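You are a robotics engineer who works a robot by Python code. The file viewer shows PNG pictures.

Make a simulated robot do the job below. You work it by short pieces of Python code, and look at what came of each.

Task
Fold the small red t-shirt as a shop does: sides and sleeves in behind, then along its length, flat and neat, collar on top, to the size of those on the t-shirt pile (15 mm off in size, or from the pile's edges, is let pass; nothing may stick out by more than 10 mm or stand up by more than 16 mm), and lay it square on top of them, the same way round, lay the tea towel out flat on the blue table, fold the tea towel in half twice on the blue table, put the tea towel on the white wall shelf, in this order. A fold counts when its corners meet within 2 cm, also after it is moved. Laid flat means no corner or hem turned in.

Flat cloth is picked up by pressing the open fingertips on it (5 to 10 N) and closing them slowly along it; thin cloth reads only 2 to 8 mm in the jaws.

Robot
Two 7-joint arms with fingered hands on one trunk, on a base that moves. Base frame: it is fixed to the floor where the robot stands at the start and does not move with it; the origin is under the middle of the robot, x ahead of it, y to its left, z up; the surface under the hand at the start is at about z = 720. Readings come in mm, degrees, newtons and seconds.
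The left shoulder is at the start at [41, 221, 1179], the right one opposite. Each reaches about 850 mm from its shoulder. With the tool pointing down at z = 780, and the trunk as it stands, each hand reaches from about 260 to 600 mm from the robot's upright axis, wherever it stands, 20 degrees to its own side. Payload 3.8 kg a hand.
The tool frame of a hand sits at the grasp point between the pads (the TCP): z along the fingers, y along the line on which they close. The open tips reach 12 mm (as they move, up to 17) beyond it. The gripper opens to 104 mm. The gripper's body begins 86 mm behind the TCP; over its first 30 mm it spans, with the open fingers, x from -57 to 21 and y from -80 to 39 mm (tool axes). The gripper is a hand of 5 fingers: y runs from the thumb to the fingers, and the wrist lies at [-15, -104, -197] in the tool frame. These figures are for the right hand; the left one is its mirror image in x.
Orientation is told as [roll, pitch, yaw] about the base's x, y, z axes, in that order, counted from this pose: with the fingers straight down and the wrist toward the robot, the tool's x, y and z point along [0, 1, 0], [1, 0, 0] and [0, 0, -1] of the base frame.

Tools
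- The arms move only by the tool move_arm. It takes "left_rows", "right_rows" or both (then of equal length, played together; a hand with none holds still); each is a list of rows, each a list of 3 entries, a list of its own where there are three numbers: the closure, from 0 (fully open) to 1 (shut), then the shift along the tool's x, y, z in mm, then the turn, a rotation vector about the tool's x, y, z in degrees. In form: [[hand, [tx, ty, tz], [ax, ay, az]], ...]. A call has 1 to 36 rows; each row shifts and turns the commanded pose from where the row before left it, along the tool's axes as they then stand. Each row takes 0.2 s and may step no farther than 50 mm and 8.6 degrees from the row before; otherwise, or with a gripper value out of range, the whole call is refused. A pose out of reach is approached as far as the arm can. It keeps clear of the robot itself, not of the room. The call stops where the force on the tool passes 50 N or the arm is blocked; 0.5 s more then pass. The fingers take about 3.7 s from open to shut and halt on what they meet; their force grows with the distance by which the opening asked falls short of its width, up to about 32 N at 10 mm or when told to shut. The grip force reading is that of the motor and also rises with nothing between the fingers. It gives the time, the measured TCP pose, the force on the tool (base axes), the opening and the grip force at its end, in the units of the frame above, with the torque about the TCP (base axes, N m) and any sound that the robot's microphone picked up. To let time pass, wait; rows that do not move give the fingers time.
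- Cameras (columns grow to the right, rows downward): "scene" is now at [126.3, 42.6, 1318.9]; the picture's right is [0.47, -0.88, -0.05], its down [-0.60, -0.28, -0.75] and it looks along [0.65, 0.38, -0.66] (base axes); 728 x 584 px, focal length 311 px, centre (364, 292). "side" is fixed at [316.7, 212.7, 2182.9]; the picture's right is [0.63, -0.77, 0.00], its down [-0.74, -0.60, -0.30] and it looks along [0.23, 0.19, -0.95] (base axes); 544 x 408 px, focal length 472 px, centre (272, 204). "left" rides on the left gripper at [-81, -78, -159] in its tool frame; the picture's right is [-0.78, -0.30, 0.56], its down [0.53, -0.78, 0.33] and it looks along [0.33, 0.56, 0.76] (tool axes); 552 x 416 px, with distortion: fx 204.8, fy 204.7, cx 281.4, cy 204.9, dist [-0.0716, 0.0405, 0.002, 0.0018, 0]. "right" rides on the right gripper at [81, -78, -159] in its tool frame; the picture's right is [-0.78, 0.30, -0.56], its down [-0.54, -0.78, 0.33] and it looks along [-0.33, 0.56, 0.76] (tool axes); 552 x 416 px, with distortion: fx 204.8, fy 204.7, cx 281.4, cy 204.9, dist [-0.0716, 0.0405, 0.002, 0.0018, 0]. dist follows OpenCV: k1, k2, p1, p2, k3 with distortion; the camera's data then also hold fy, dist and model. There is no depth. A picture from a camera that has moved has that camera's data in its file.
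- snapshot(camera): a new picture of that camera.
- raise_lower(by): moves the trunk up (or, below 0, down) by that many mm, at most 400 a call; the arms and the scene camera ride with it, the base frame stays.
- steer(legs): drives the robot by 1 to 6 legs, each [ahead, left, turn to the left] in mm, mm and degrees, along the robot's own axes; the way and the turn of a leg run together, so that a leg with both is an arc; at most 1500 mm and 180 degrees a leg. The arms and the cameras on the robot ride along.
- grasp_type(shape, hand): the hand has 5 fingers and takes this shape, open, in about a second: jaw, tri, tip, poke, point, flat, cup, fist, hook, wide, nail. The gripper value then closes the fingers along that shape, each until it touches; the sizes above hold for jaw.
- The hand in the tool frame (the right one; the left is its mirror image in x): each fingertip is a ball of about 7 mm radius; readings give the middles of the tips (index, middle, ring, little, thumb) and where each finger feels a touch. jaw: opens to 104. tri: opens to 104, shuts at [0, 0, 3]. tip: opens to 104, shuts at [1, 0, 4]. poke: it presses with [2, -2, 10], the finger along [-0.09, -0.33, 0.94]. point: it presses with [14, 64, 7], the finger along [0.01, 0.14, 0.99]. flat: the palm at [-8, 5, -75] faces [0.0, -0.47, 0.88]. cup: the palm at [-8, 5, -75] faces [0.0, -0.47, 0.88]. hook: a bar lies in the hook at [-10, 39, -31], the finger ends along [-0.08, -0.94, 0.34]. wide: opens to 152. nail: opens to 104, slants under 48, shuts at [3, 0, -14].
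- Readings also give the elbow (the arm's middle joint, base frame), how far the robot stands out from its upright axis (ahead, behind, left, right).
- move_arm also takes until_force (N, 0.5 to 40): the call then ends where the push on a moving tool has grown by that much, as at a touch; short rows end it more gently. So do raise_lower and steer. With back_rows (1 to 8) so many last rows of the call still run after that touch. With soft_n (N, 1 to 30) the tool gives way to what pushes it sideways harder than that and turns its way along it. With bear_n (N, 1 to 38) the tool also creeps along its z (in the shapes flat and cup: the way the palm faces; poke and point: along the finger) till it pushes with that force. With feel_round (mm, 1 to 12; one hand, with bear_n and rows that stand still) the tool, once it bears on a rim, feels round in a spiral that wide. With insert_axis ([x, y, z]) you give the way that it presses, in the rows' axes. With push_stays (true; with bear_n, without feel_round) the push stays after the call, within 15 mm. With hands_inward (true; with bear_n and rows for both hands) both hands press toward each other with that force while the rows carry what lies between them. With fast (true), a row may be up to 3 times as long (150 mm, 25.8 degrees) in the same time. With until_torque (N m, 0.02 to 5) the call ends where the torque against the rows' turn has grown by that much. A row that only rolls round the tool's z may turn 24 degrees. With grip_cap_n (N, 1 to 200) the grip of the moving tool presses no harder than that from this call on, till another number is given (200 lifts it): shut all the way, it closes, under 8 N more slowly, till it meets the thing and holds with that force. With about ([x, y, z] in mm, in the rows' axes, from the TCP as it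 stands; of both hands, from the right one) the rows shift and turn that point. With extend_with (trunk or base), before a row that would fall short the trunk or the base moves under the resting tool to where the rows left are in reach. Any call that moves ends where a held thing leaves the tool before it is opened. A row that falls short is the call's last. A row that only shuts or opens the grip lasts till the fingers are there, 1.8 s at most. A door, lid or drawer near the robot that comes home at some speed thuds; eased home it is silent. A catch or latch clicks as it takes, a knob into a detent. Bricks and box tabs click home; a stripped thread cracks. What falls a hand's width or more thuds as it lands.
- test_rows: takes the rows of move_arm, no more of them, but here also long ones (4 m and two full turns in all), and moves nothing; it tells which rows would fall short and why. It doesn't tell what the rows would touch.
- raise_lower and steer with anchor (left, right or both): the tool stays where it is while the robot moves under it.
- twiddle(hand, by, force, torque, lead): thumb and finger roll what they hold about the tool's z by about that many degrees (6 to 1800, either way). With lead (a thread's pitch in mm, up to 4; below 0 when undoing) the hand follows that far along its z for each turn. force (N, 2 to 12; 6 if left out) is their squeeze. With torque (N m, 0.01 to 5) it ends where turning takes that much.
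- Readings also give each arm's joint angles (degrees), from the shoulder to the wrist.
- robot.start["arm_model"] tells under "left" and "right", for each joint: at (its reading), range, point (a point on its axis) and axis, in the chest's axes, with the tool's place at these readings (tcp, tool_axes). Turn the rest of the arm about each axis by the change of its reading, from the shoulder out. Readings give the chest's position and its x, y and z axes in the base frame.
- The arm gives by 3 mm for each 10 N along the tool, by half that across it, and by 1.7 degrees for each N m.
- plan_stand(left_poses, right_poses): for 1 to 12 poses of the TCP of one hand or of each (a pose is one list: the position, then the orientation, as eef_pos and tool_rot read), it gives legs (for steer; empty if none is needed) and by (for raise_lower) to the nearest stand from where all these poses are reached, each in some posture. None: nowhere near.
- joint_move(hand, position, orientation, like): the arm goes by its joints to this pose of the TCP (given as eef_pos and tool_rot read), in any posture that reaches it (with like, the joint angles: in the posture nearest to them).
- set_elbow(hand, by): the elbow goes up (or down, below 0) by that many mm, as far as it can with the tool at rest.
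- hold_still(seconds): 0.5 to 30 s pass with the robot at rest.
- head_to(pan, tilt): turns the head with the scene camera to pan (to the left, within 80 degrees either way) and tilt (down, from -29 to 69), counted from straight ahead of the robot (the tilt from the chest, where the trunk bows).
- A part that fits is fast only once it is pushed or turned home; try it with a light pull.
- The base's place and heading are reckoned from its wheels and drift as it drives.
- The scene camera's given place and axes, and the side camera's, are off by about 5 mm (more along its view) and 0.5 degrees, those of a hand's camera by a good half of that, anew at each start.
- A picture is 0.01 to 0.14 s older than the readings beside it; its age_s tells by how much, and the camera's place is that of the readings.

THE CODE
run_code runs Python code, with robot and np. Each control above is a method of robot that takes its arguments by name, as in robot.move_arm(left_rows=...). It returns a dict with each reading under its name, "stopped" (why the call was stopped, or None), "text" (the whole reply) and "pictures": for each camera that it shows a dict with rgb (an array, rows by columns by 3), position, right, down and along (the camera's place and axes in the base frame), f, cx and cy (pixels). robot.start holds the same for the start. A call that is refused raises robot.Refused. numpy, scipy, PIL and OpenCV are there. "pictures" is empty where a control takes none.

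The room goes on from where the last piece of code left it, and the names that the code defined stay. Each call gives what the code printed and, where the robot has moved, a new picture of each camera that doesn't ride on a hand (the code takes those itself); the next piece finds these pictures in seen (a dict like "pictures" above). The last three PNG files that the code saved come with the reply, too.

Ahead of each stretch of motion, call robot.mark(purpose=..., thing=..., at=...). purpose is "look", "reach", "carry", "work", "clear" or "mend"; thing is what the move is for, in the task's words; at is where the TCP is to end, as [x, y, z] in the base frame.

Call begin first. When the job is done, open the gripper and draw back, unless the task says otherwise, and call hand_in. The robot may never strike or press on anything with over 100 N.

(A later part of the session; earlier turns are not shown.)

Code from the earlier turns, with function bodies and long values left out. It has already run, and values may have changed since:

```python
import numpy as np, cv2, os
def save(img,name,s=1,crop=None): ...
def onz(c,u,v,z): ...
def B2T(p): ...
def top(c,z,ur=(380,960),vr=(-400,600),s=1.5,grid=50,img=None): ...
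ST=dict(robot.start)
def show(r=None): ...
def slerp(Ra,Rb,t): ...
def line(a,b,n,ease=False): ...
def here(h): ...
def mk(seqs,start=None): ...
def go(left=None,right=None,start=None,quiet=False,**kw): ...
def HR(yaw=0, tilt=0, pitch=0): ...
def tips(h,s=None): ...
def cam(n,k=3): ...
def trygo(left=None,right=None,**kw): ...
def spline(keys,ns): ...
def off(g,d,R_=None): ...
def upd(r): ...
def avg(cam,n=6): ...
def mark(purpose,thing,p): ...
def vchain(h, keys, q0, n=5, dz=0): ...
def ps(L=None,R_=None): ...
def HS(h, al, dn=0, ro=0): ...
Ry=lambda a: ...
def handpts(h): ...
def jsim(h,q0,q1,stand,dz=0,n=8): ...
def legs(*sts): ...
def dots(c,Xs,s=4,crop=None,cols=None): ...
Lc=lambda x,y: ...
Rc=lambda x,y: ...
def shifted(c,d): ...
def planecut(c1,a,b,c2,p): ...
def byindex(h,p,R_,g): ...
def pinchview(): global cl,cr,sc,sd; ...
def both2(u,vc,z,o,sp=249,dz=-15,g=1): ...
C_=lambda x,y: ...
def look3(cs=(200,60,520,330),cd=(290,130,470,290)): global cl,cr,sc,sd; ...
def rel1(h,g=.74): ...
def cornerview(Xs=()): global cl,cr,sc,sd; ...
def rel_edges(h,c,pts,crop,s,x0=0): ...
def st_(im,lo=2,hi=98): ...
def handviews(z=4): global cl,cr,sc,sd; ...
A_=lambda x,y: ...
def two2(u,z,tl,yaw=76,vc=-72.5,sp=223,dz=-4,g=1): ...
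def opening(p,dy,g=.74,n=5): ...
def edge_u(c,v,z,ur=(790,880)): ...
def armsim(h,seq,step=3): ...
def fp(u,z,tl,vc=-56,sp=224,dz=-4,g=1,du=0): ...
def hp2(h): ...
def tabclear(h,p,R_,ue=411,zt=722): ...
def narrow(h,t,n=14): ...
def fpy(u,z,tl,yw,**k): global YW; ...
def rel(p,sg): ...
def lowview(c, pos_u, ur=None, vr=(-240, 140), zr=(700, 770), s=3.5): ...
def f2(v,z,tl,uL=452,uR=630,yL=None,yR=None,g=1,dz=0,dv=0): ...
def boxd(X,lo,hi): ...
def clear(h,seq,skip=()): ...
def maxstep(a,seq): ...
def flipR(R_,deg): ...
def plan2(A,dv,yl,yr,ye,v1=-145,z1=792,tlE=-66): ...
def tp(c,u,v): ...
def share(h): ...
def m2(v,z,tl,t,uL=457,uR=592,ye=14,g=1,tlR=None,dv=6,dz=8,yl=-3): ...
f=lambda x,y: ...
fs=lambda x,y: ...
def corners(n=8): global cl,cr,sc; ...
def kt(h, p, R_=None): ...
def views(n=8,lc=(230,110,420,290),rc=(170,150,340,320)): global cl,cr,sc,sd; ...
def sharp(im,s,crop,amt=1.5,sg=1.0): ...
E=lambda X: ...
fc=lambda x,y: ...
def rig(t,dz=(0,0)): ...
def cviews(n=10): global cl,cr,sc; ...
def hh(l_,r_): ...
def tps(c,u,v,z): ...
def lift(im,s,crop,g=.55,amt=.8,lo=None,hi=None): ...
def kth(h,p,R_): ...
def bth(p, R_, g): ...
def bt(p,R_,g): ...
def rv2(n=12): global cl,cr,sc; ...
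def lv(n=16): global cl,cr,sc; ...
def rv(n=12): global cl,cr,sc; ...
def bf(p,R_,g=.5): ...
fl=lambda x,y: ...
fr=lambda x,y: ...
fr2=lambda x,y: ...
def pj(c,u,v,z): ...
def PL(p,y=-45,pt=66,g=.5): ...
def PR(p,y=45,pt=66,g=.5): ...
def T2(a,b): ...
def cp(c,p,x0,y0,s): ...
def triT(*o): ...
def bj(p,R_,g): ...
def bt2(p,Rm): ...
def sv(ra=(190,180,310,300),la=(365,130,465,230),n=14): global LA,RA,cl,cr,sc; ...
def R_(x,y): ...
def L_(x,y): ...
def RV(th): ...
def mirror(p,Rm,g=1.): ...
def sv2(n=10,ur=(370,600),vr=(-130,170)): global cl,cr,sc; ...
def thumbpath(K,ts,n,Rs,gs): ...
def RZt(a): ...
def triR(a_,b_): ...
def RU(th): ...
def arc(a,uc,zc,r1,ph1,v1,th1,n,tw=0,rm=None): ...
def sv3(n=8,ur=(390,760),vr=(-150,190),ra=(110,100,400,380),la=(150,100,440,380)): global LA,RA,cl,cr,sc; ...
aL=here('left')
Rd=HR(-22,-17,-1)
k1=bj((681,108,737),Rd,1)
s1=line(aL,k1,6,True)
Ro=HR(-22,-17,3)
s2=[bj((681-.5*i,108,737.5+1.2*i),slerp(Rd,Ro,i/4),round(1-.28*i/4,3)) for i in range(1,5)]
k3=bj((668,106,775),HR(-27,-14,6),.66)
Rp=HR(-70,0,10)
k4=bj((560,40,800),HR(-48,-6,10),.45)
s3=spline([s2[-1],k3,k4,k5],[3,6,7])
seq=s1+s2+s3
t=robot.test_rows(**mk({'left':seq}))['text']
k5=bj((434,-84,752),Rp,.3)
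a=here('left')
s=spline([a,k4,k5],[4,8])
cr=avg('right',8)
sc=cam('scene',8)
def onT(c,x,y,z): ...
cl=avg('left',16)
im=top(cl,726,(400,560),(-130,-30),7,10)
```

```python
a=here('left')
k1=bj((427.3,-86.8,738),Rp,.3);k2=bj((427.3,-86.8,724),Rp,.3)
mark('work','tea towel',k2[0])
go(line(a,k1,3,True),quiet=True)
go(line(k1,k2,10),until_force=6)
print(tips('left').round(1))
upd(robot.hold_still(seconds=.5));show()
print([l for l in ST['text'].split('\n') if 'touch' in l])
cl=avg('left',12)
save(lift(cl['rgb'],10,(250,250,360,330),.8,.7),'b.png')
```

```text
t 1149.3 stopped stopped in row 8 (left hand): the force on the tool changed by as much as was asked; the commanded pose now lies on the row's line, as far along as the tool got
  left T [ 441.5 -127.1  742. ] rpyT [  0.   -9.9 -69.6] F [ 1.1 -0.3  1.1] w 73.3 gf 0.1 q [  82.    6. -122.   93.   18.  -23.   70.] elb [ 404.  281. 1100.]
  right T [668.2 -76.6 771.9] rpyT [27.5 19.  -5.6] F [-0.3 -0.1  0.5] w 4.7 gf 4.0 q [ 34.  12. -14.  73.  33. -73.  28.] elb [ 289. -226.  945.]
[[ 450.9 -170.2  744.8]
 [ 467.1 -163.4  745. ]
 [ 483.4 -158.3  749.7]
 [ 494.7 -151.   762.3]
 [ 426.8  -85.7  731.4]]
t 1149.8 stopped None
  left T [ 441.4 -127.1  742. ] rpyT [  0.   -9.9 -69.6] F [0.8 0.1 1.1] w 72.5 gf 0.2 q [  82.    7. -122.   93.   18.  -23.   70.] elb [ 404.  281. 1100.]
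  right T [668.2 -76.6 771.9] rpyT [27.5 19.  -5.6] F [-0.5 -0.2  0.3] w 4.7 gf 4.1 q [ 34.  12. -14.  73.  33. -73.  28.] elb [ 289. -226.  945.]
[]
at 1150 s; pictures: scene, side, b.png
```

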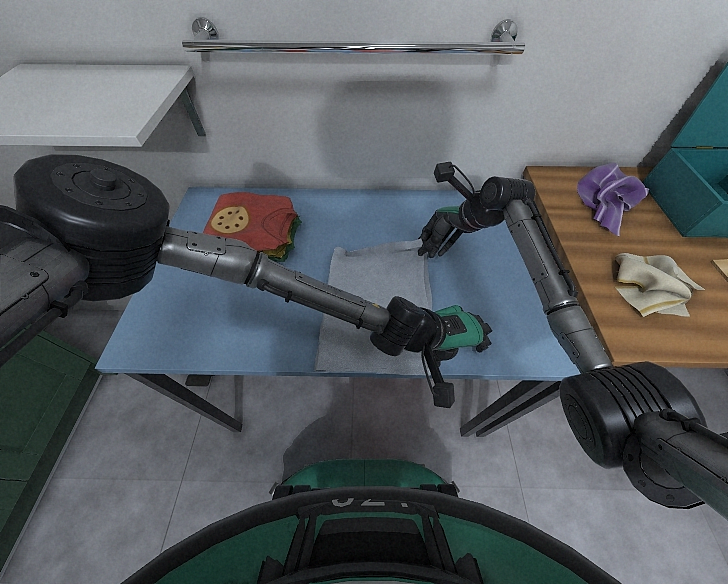

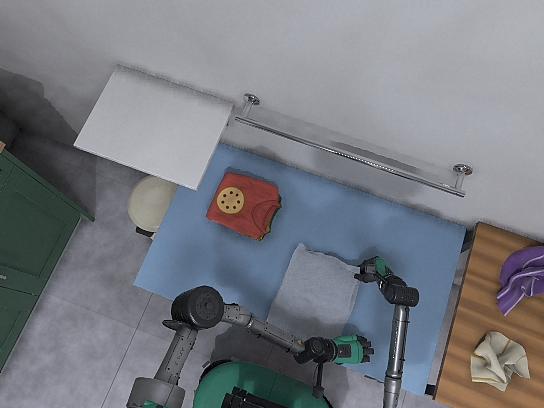

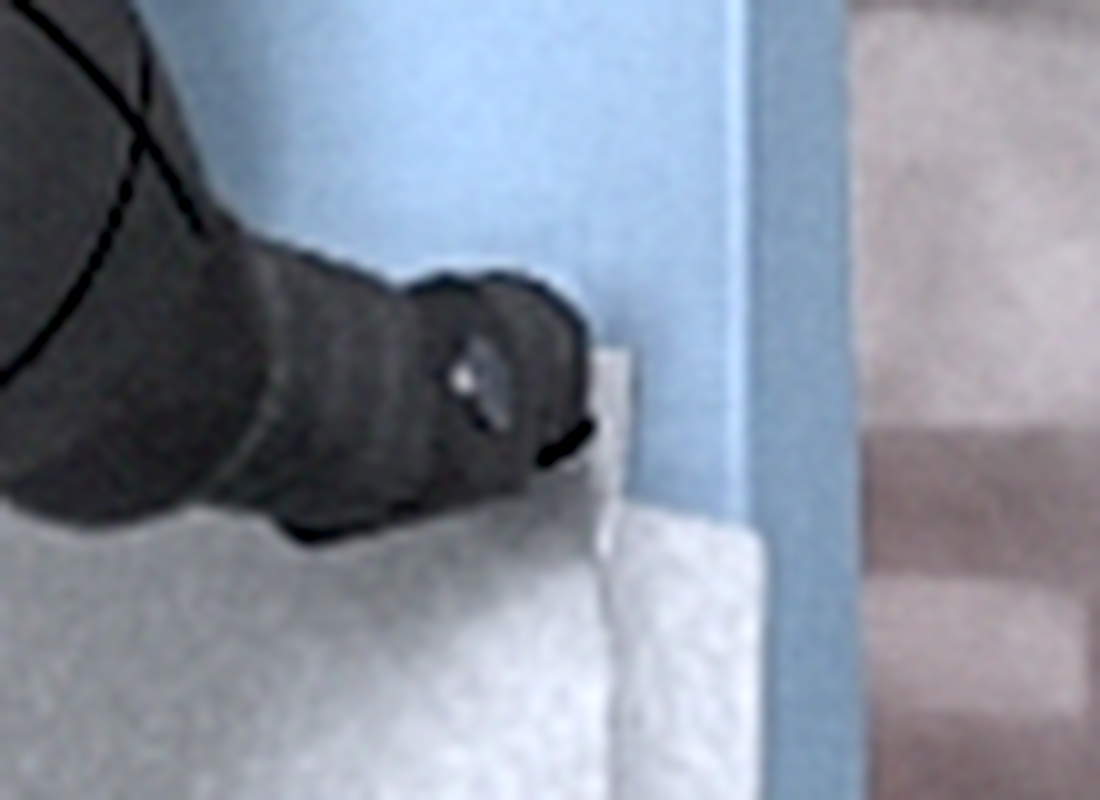

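```python
a=here('left')
seq=[off(a,(0,0,3.5)),off(a,(1,2,4)),off(a,(1.5,3.2,2.5)),off(a,(1.5,3.2,0))]
go(seq,quiet=True)
r=upd(robot.move_arm(left_rows=[[.3,[0,0,0],[0,0,0]]]*5,bear_n=7,push_stays=True));show()
print(r['text'][:700]);print(tips('left').round(1))
cl=avg('left',12)
save(lift(cl['rgb'],10,(250,250,360,330),.8,.7),'b.png')
```

```text
t 1152.0 stopped None
  left T [ 442.5 -124.4  742.4] rpyT [ -0.1  -9.6 -69.5] F [-0.2 -0.   8.2] w 76.0 gf 0.1 q [  83.    7. -123.   93.   19.  -23.   69.] elb [ 404.  282. 1103.]
  right T [667.8 -76.5 772.1] rpyT [27.5 19.  -5.6] F [-0.4  0.   0.4] w 4.7 gf 4.3 q [ 34.  12. -14.  73.  33. -73.  28.] elb [ 289. -226.  945.]
time: 1152.0
left_eef_pos: [466.8, 35.6, 742.4]
left_tool_rot: [-0.1, -9.6, -49.5]
left_force: [-0.2, -0.1, 8.2]
left_mean force: [-0.19, -0.04, 6.39]
left_still pressing with: 7
left_moment: [0.26, 0.35, -0.01]
left_grip_width: 76.0
left_grip_force: 0.1
left_shape: jaw
left_fingertips: [[-6.2, 43.5, 4.8], [11.4, 42.8, 4.4], [28.4, 44.5, 0.0], [41.6, 43.8, -13.0], [-0.1, -44.9, 3.1]]
left_joint angles: [83.0, 6.7, -122.7, 93.2, 19.2, -22.6, 69.3]
left_elbow: [292.0, 404.0, 1103.1]
right_eef_pos: [662.2, 157.7, 772.1]
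right_tool_rot: [27.5, 19.0, 14.4]
right_force: [-0.4, -0.1, 0.4]
right_mean force: [-0.34, -0.24, 0.41]
right_moment: [-0.02, -0.03, -0.04]
right_grip_width: 4.7
right_grip_for
[[ 451.9 -167.5  744.9]
 [ 468.2 -160.6  745.2]
 [ 484.4 -155.5  749.8]
 [ 495.8 -148.2  762.5]
 [ 427.   -83.4  731.9]]
at 1152 s; pictures: scene, side, b.png
```

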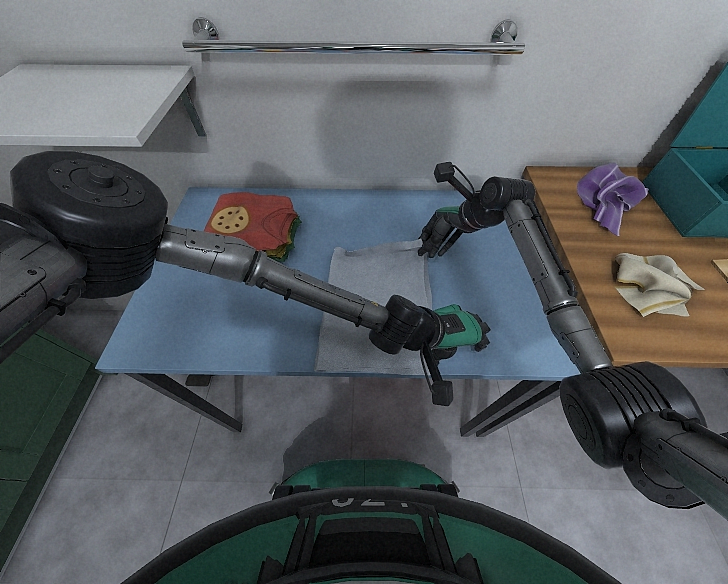

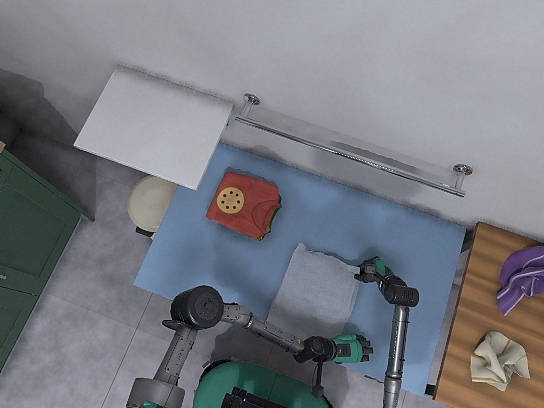

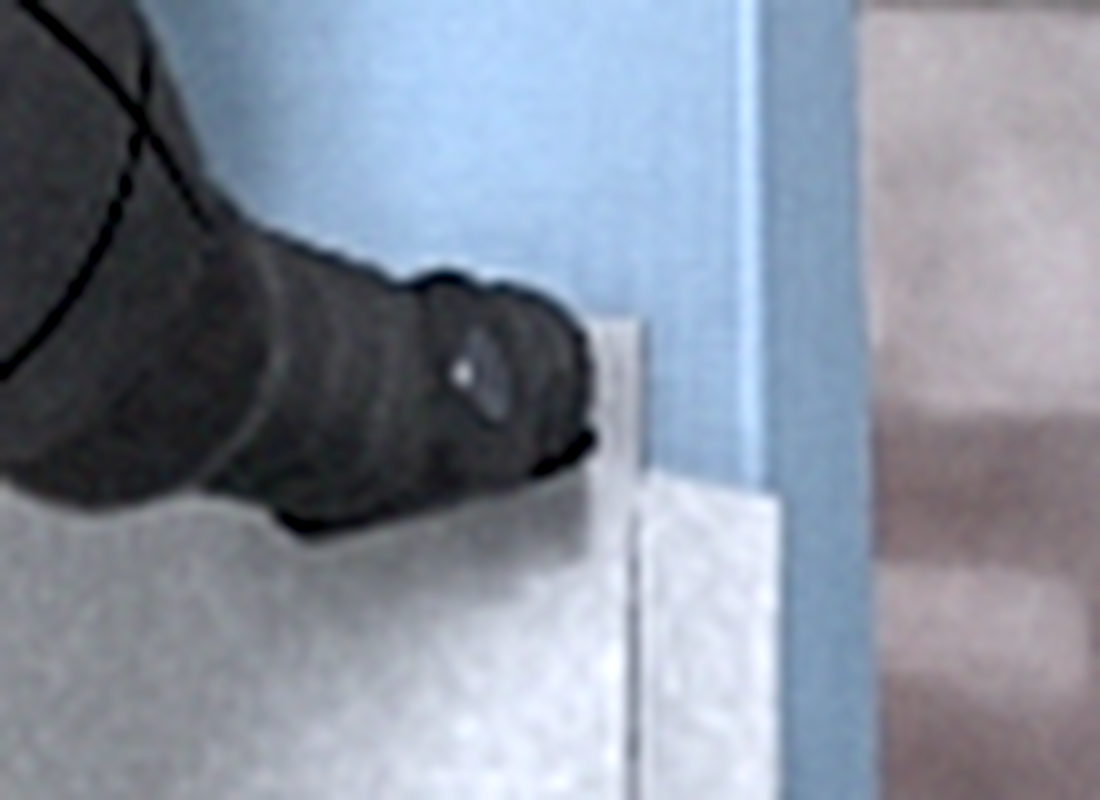

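```python
a=here('right');pR0=a[0].copy()
mark('work','tea towel',a[0]+[22,0,7])
def look2(n=8):
    global cr,cl
    cr=avg('right',n);cl=avg('left',n)
    save(lift(cr['rgb'],9,(200,190,330,320),.8,.7),'a.png');save(lift(cl['rgb'],10,(250,250,360,330),.8,.7),'b.png')
go(None,line(a,off(a,(12,0,4)),8),until_force=4)
print((here('right')[0]-pR0).round(1))
look2()
```

```text
t 1154.1 stopped None
  left T [ 442.5 -124.3  742.5] rpyT [  0.   -9.6 -69.6] F [ 0.5 -0.3  7. ] w 76.4 gf 0.1 q [  83.    7. -123.   93.   19.  -23.   69.] elb [ 404.  282. 1102.]
  right T [679.3 -76.2 776.2] rpyT [27.5 19.  -5.7] F [-1.3  0.   0.3] w 4.7 gf 4.1 q [ 37.  13. -16.  70.  35. -72.  28.] elb [ 301. -228.  954.]
[11.5  0.3  4.1]
at 1154 s; pictures: scene, side, a.png, b.png
```

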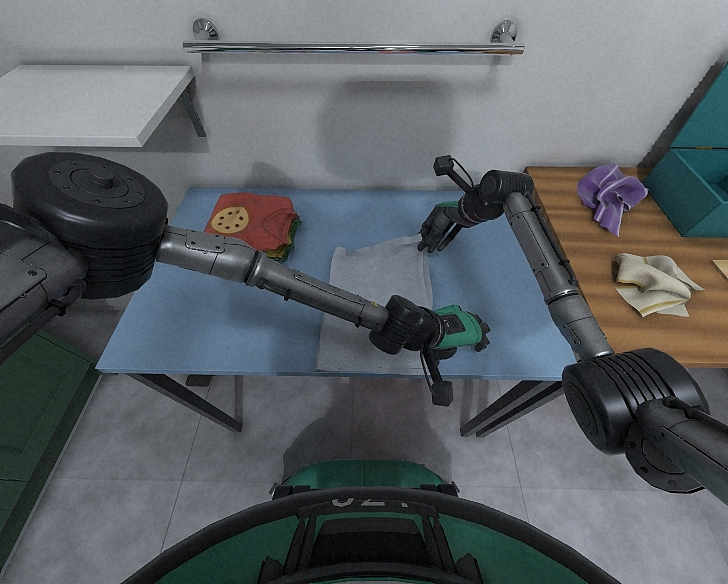

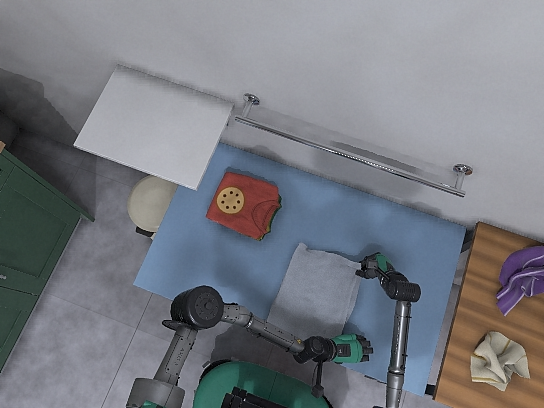

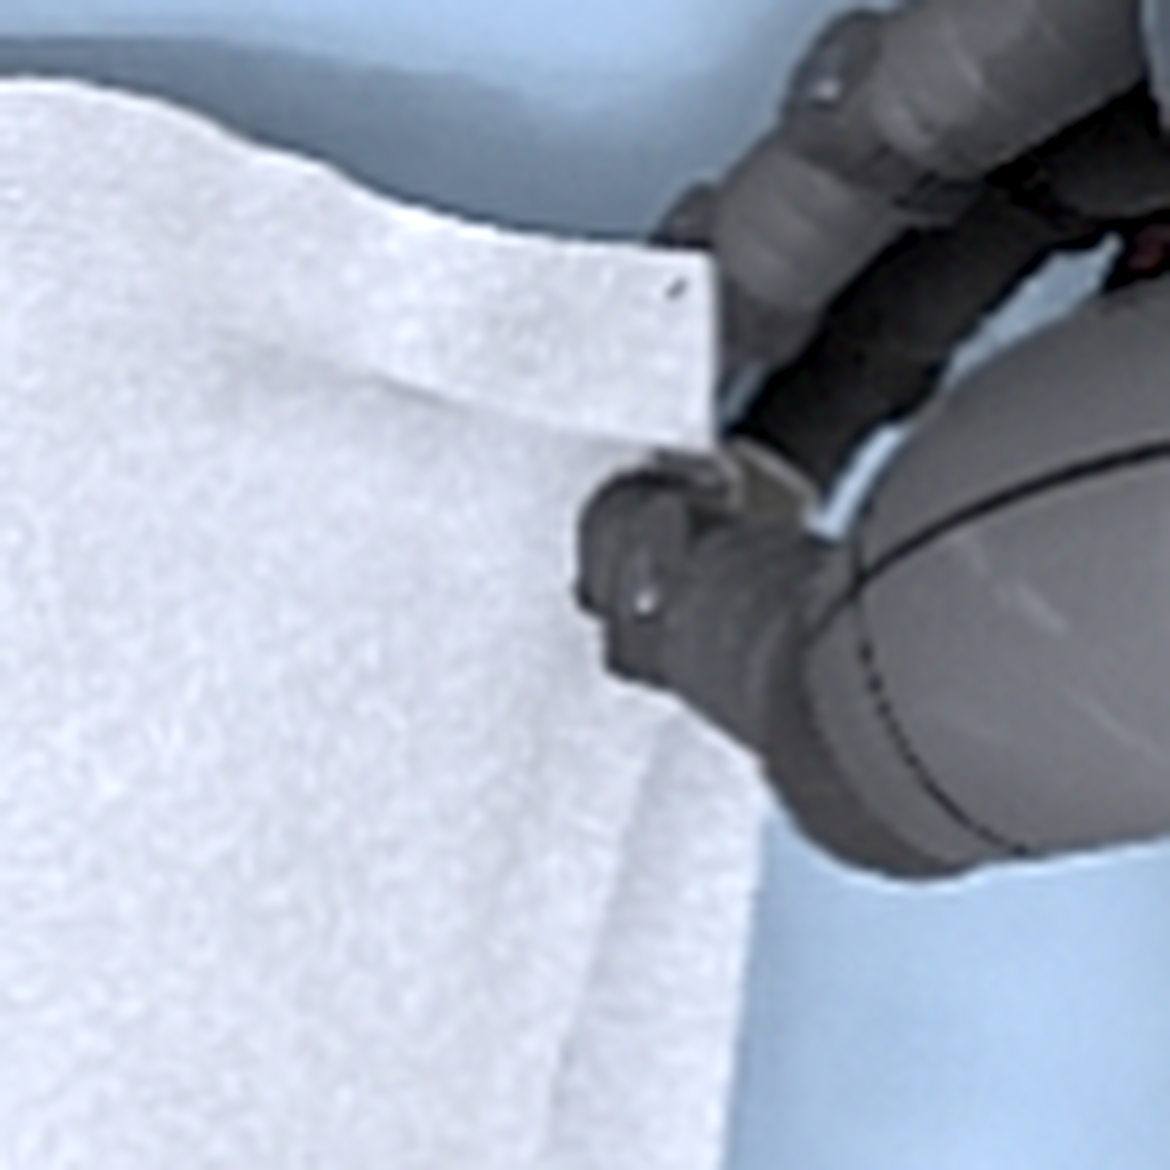

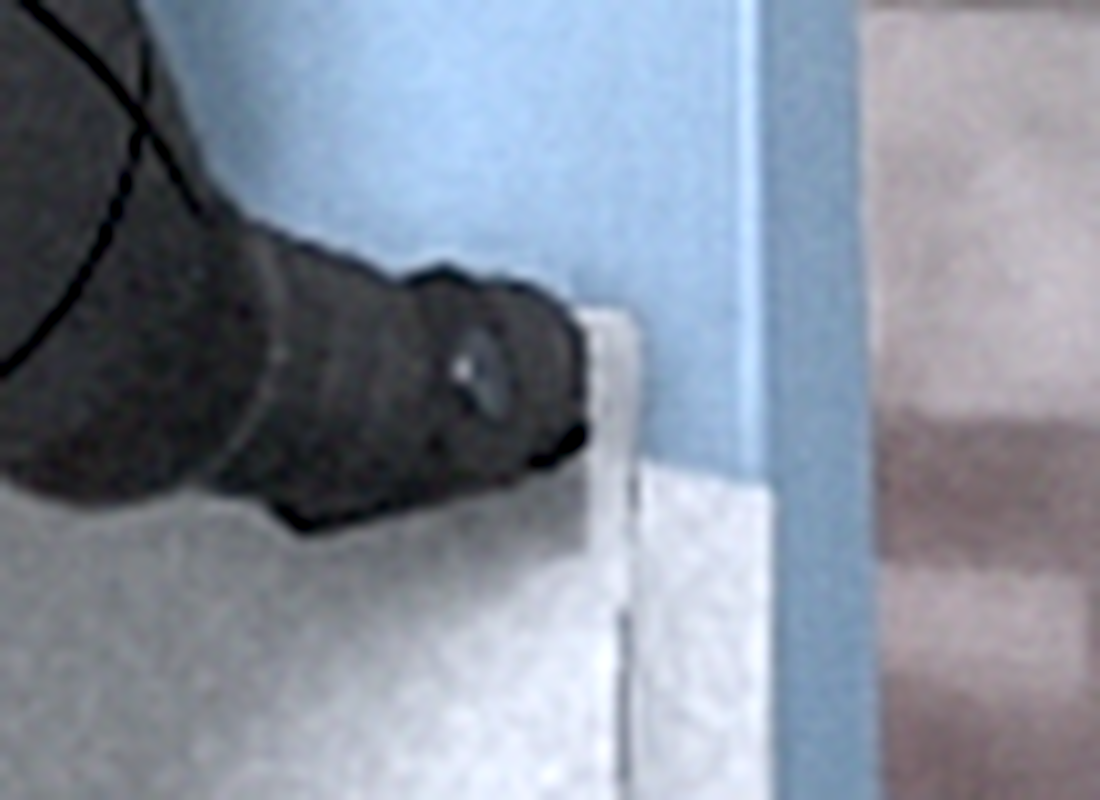

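```python
a=here('right')
go(None,line(a,off(a,(8,0,2)),8),until_force=4.5)
print((here('right')[0]-pR0).round(1))
look2()
```

```text
t 1156.3 stopped None
  left T [ 443.1 -124.4  742.2] rpyT [  0.   -9.6 -69.6] F [ 1.1 -0.2  7.3] w 72.9 gf 0.0 q [  83.    7. -123.   93.   19.  -22.   69.] elb [ 404.  282. 1102.]
  right T [687.5 -76.6 778.7] rpyT [27.6 19.  -5.6] F [-1.4  0.2  0.1] w 4.7 gf 4.3 q [ 39.  12. -16.  67.  35. -71.  27.] elb [ 308. -225.  960.]
[19.6 -0.1  6.6]
at 1156 s; pictures: scene, side, a.png, b.png
```

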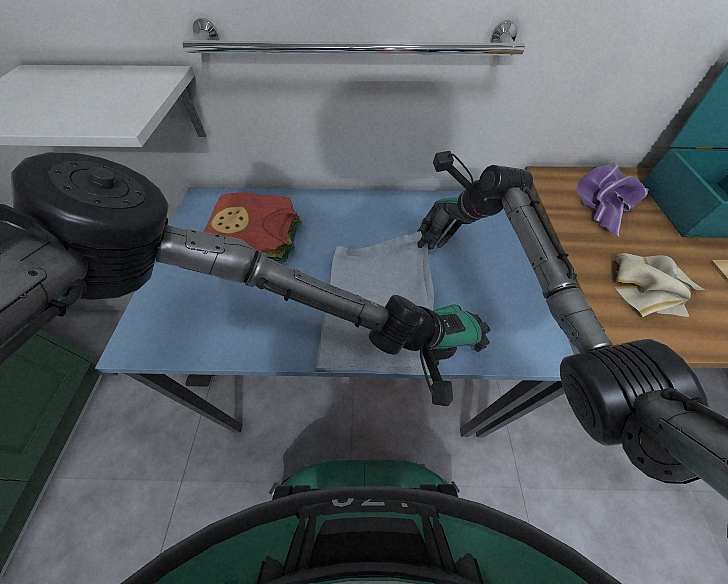

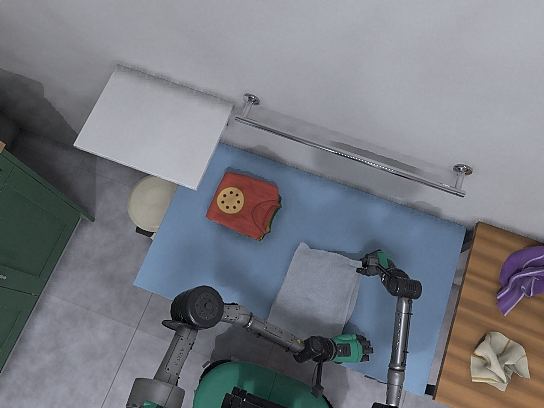

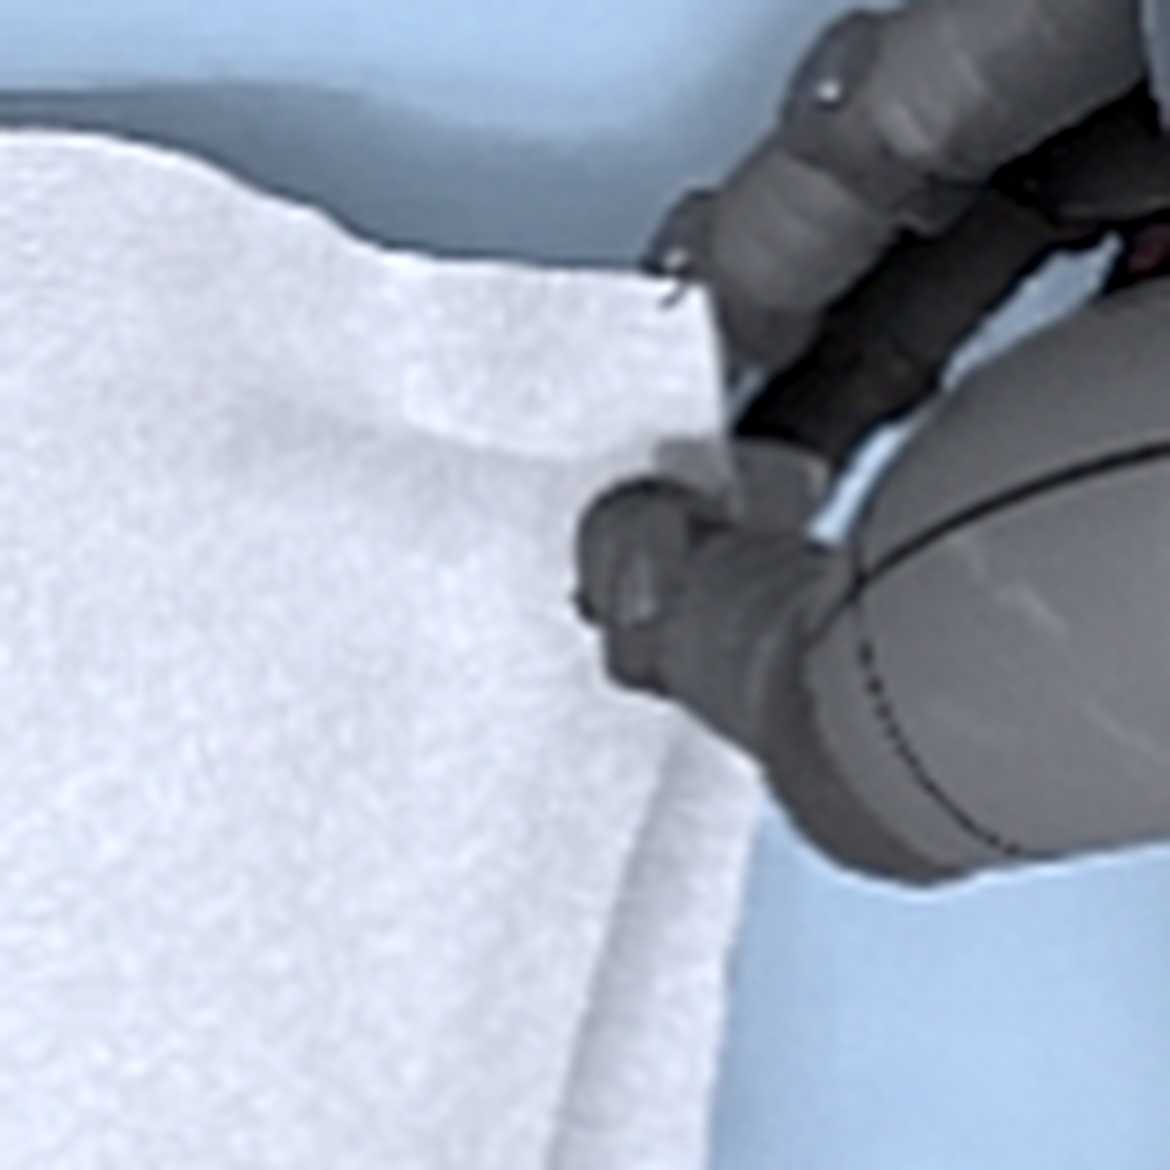

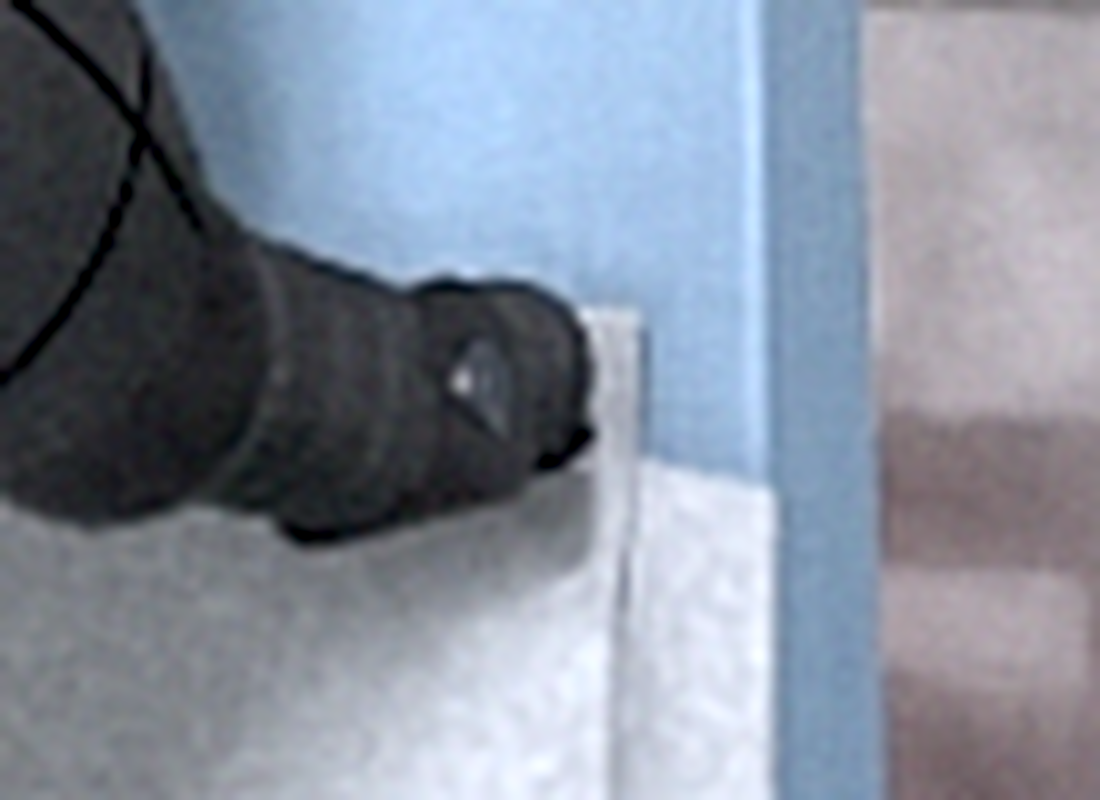

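```python
a=here('right')
go(None,line(a,off(a,(8,0,1)),8),until_force=4.5)
print((here('right')[0]-pR0).round(1))
look2()
sc=cam('scene',8);im=top(sc,724,(560,800),(-150,150),3.9,20);save(lift(im,1,(0,0,im.shape[1],im.shape[0]),.7,0),'c.png')
```

```text
t 1158.3 stopped None
  left T [ 443.1 -124.4  742.1] rpyT [  0.   -9.6 -69.6] F [ 1.3 -0.3  7. ] w 72.9 gf 0.0 q [  83.    7. -123.   93.   19.  -23.   69.] elb [ 404.  282. 1102.]
  right T [695.7 -76.5 779.4] rpyT [27.6 19.  -5.6] F [-1.3 -0.1 -0.1] w 4.7 gf 3.9 q [ 41.  12. -16.  64.  35. -71.  27.] elb [ 316. -221.  965.]
[27.9 -0.   7.3]
at 1158 s; pictures: scene, side, a.png, b.png, c.png
```

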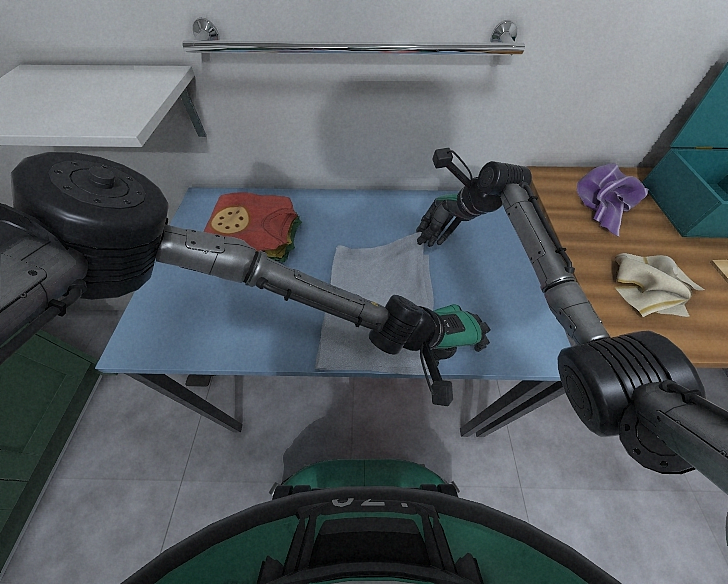

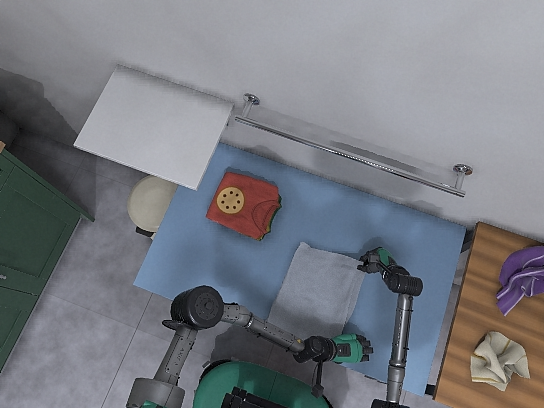

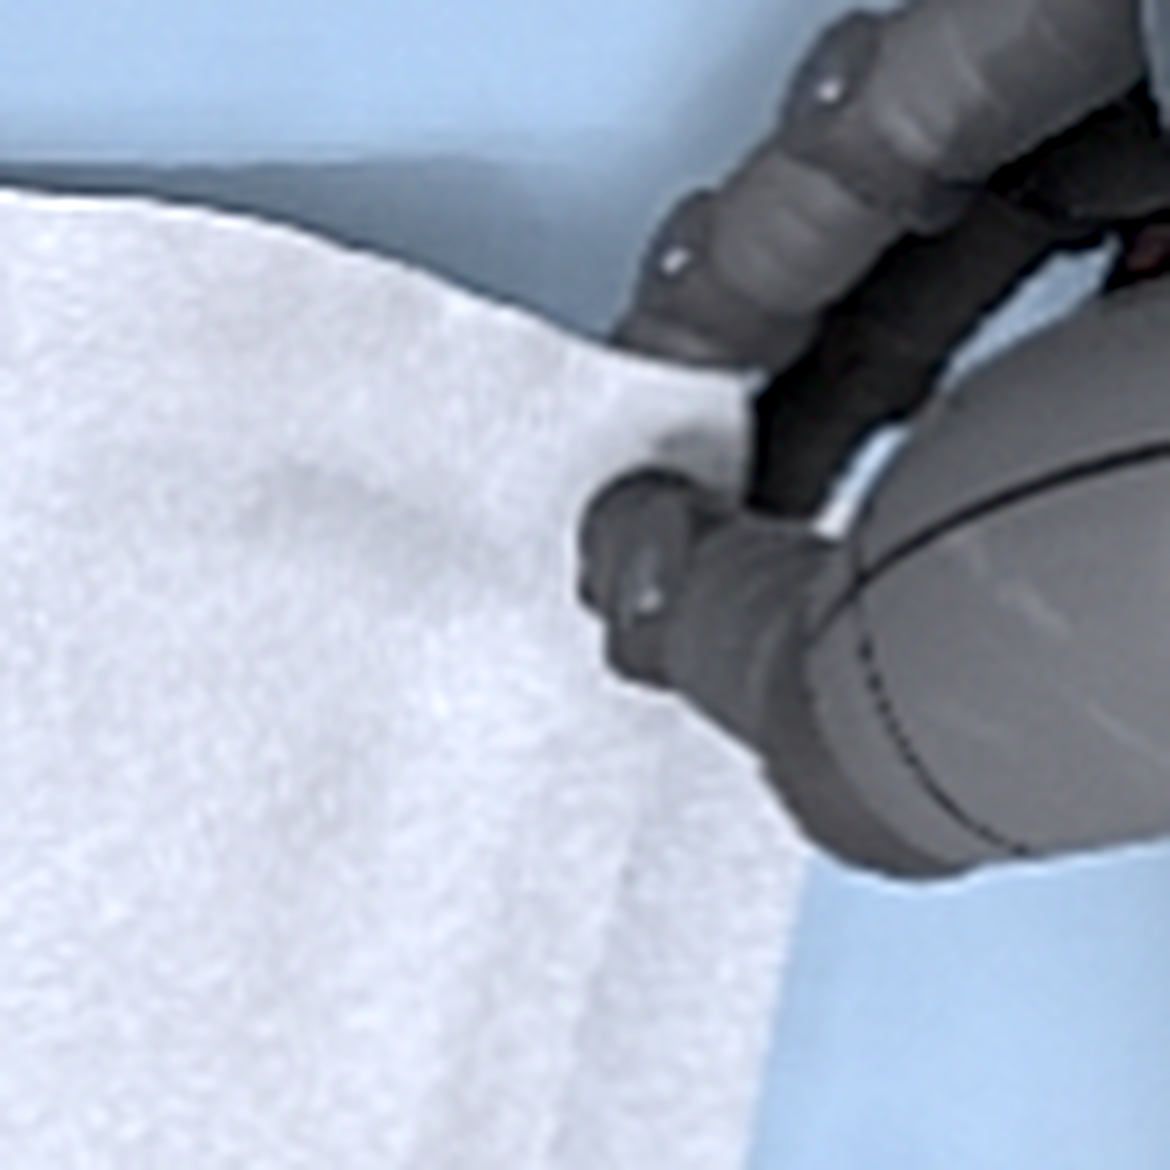

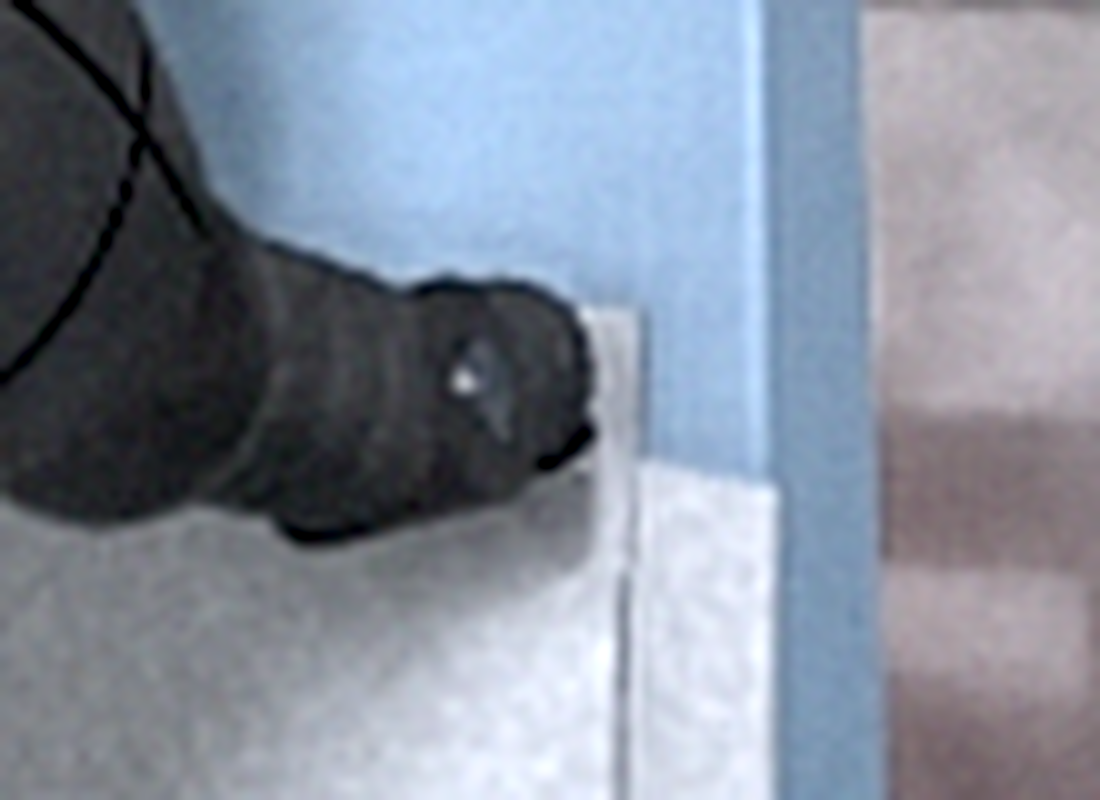

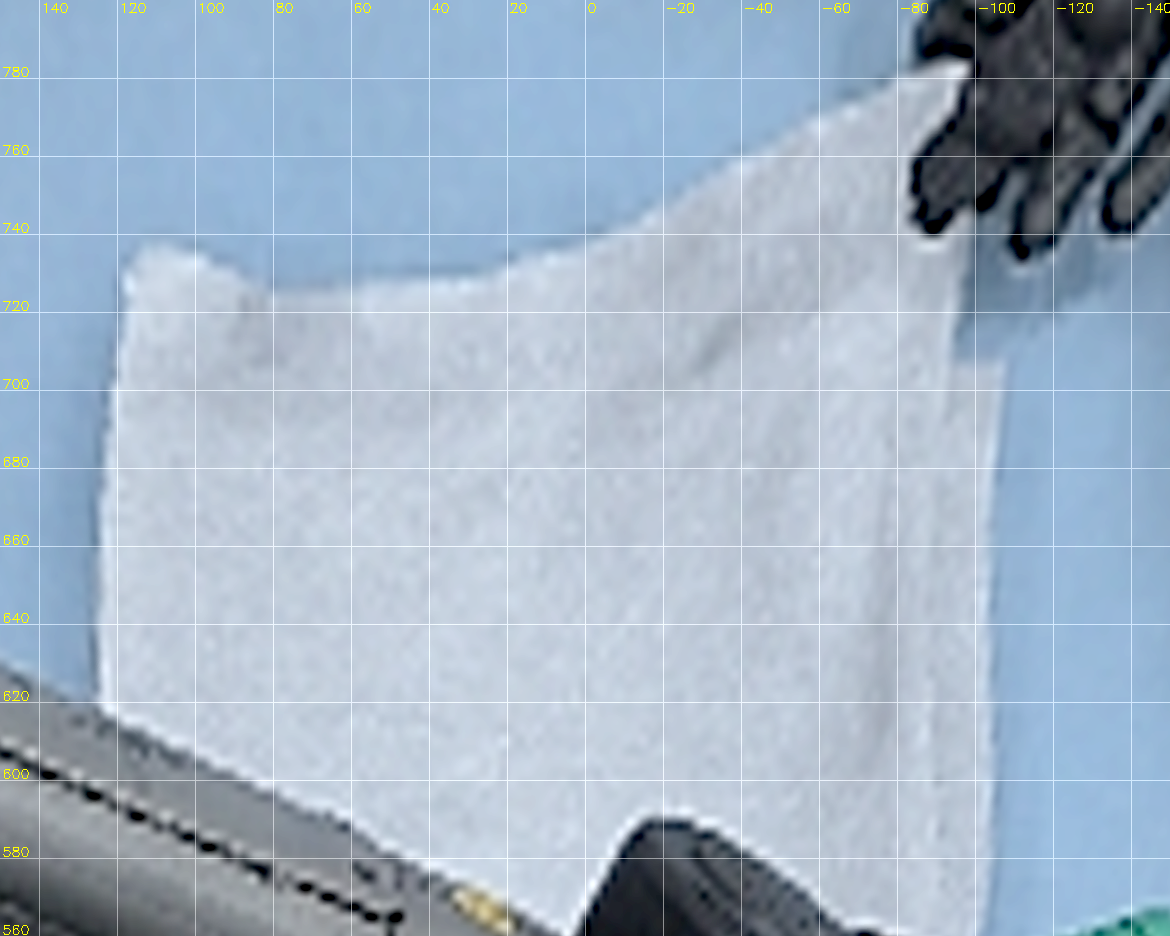

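```python
tR=tips('right');print(tR.round(1))
sc=cam('scene',16);cr=avg('right',12)
im=lift(sc['rgb'],14,(385,205,460,275),.7,.5)
for p in tR:
    x,y=pj(sc,*p);cv2.circle(im,(int((x-385+.5)*14),int((y-205+.5)*14)),4,(255,0,0),-1)
save(im,'a.png')
im=top(cr,718,(540,780),(-150,150),3.9,20);save(lift(im,1,(0,0,im.shape[1],im.shape[0]),.8,0),'b.png')
sd=cam('side',16);im=top(sd,724,(400,780),(-150,170),3,20);save(lift(im,1,(0,0,im.shape[1],im.shape[0]),.8,0),'c.png')
print(robot.start['arm_model']['right']['range'])
```

```text
[[ 702.9  -69.8  778.1]
 [ 699.1  -85.   769.6]
 [ 691.5 -100.   766.3]
 [ 693.6 -120.5  768.7]
 [ 689.5  -74.7  780.1]]
[[-66.0, 170.0], [-23.0, 147.0], [-147.0, 147.0], [2.0, 144.0], [-164.0, 164.0], [-115.0, 115.0], [-172.0, 172.0]]
at 1158 s; pictures: a.png, b.png, c.png
```

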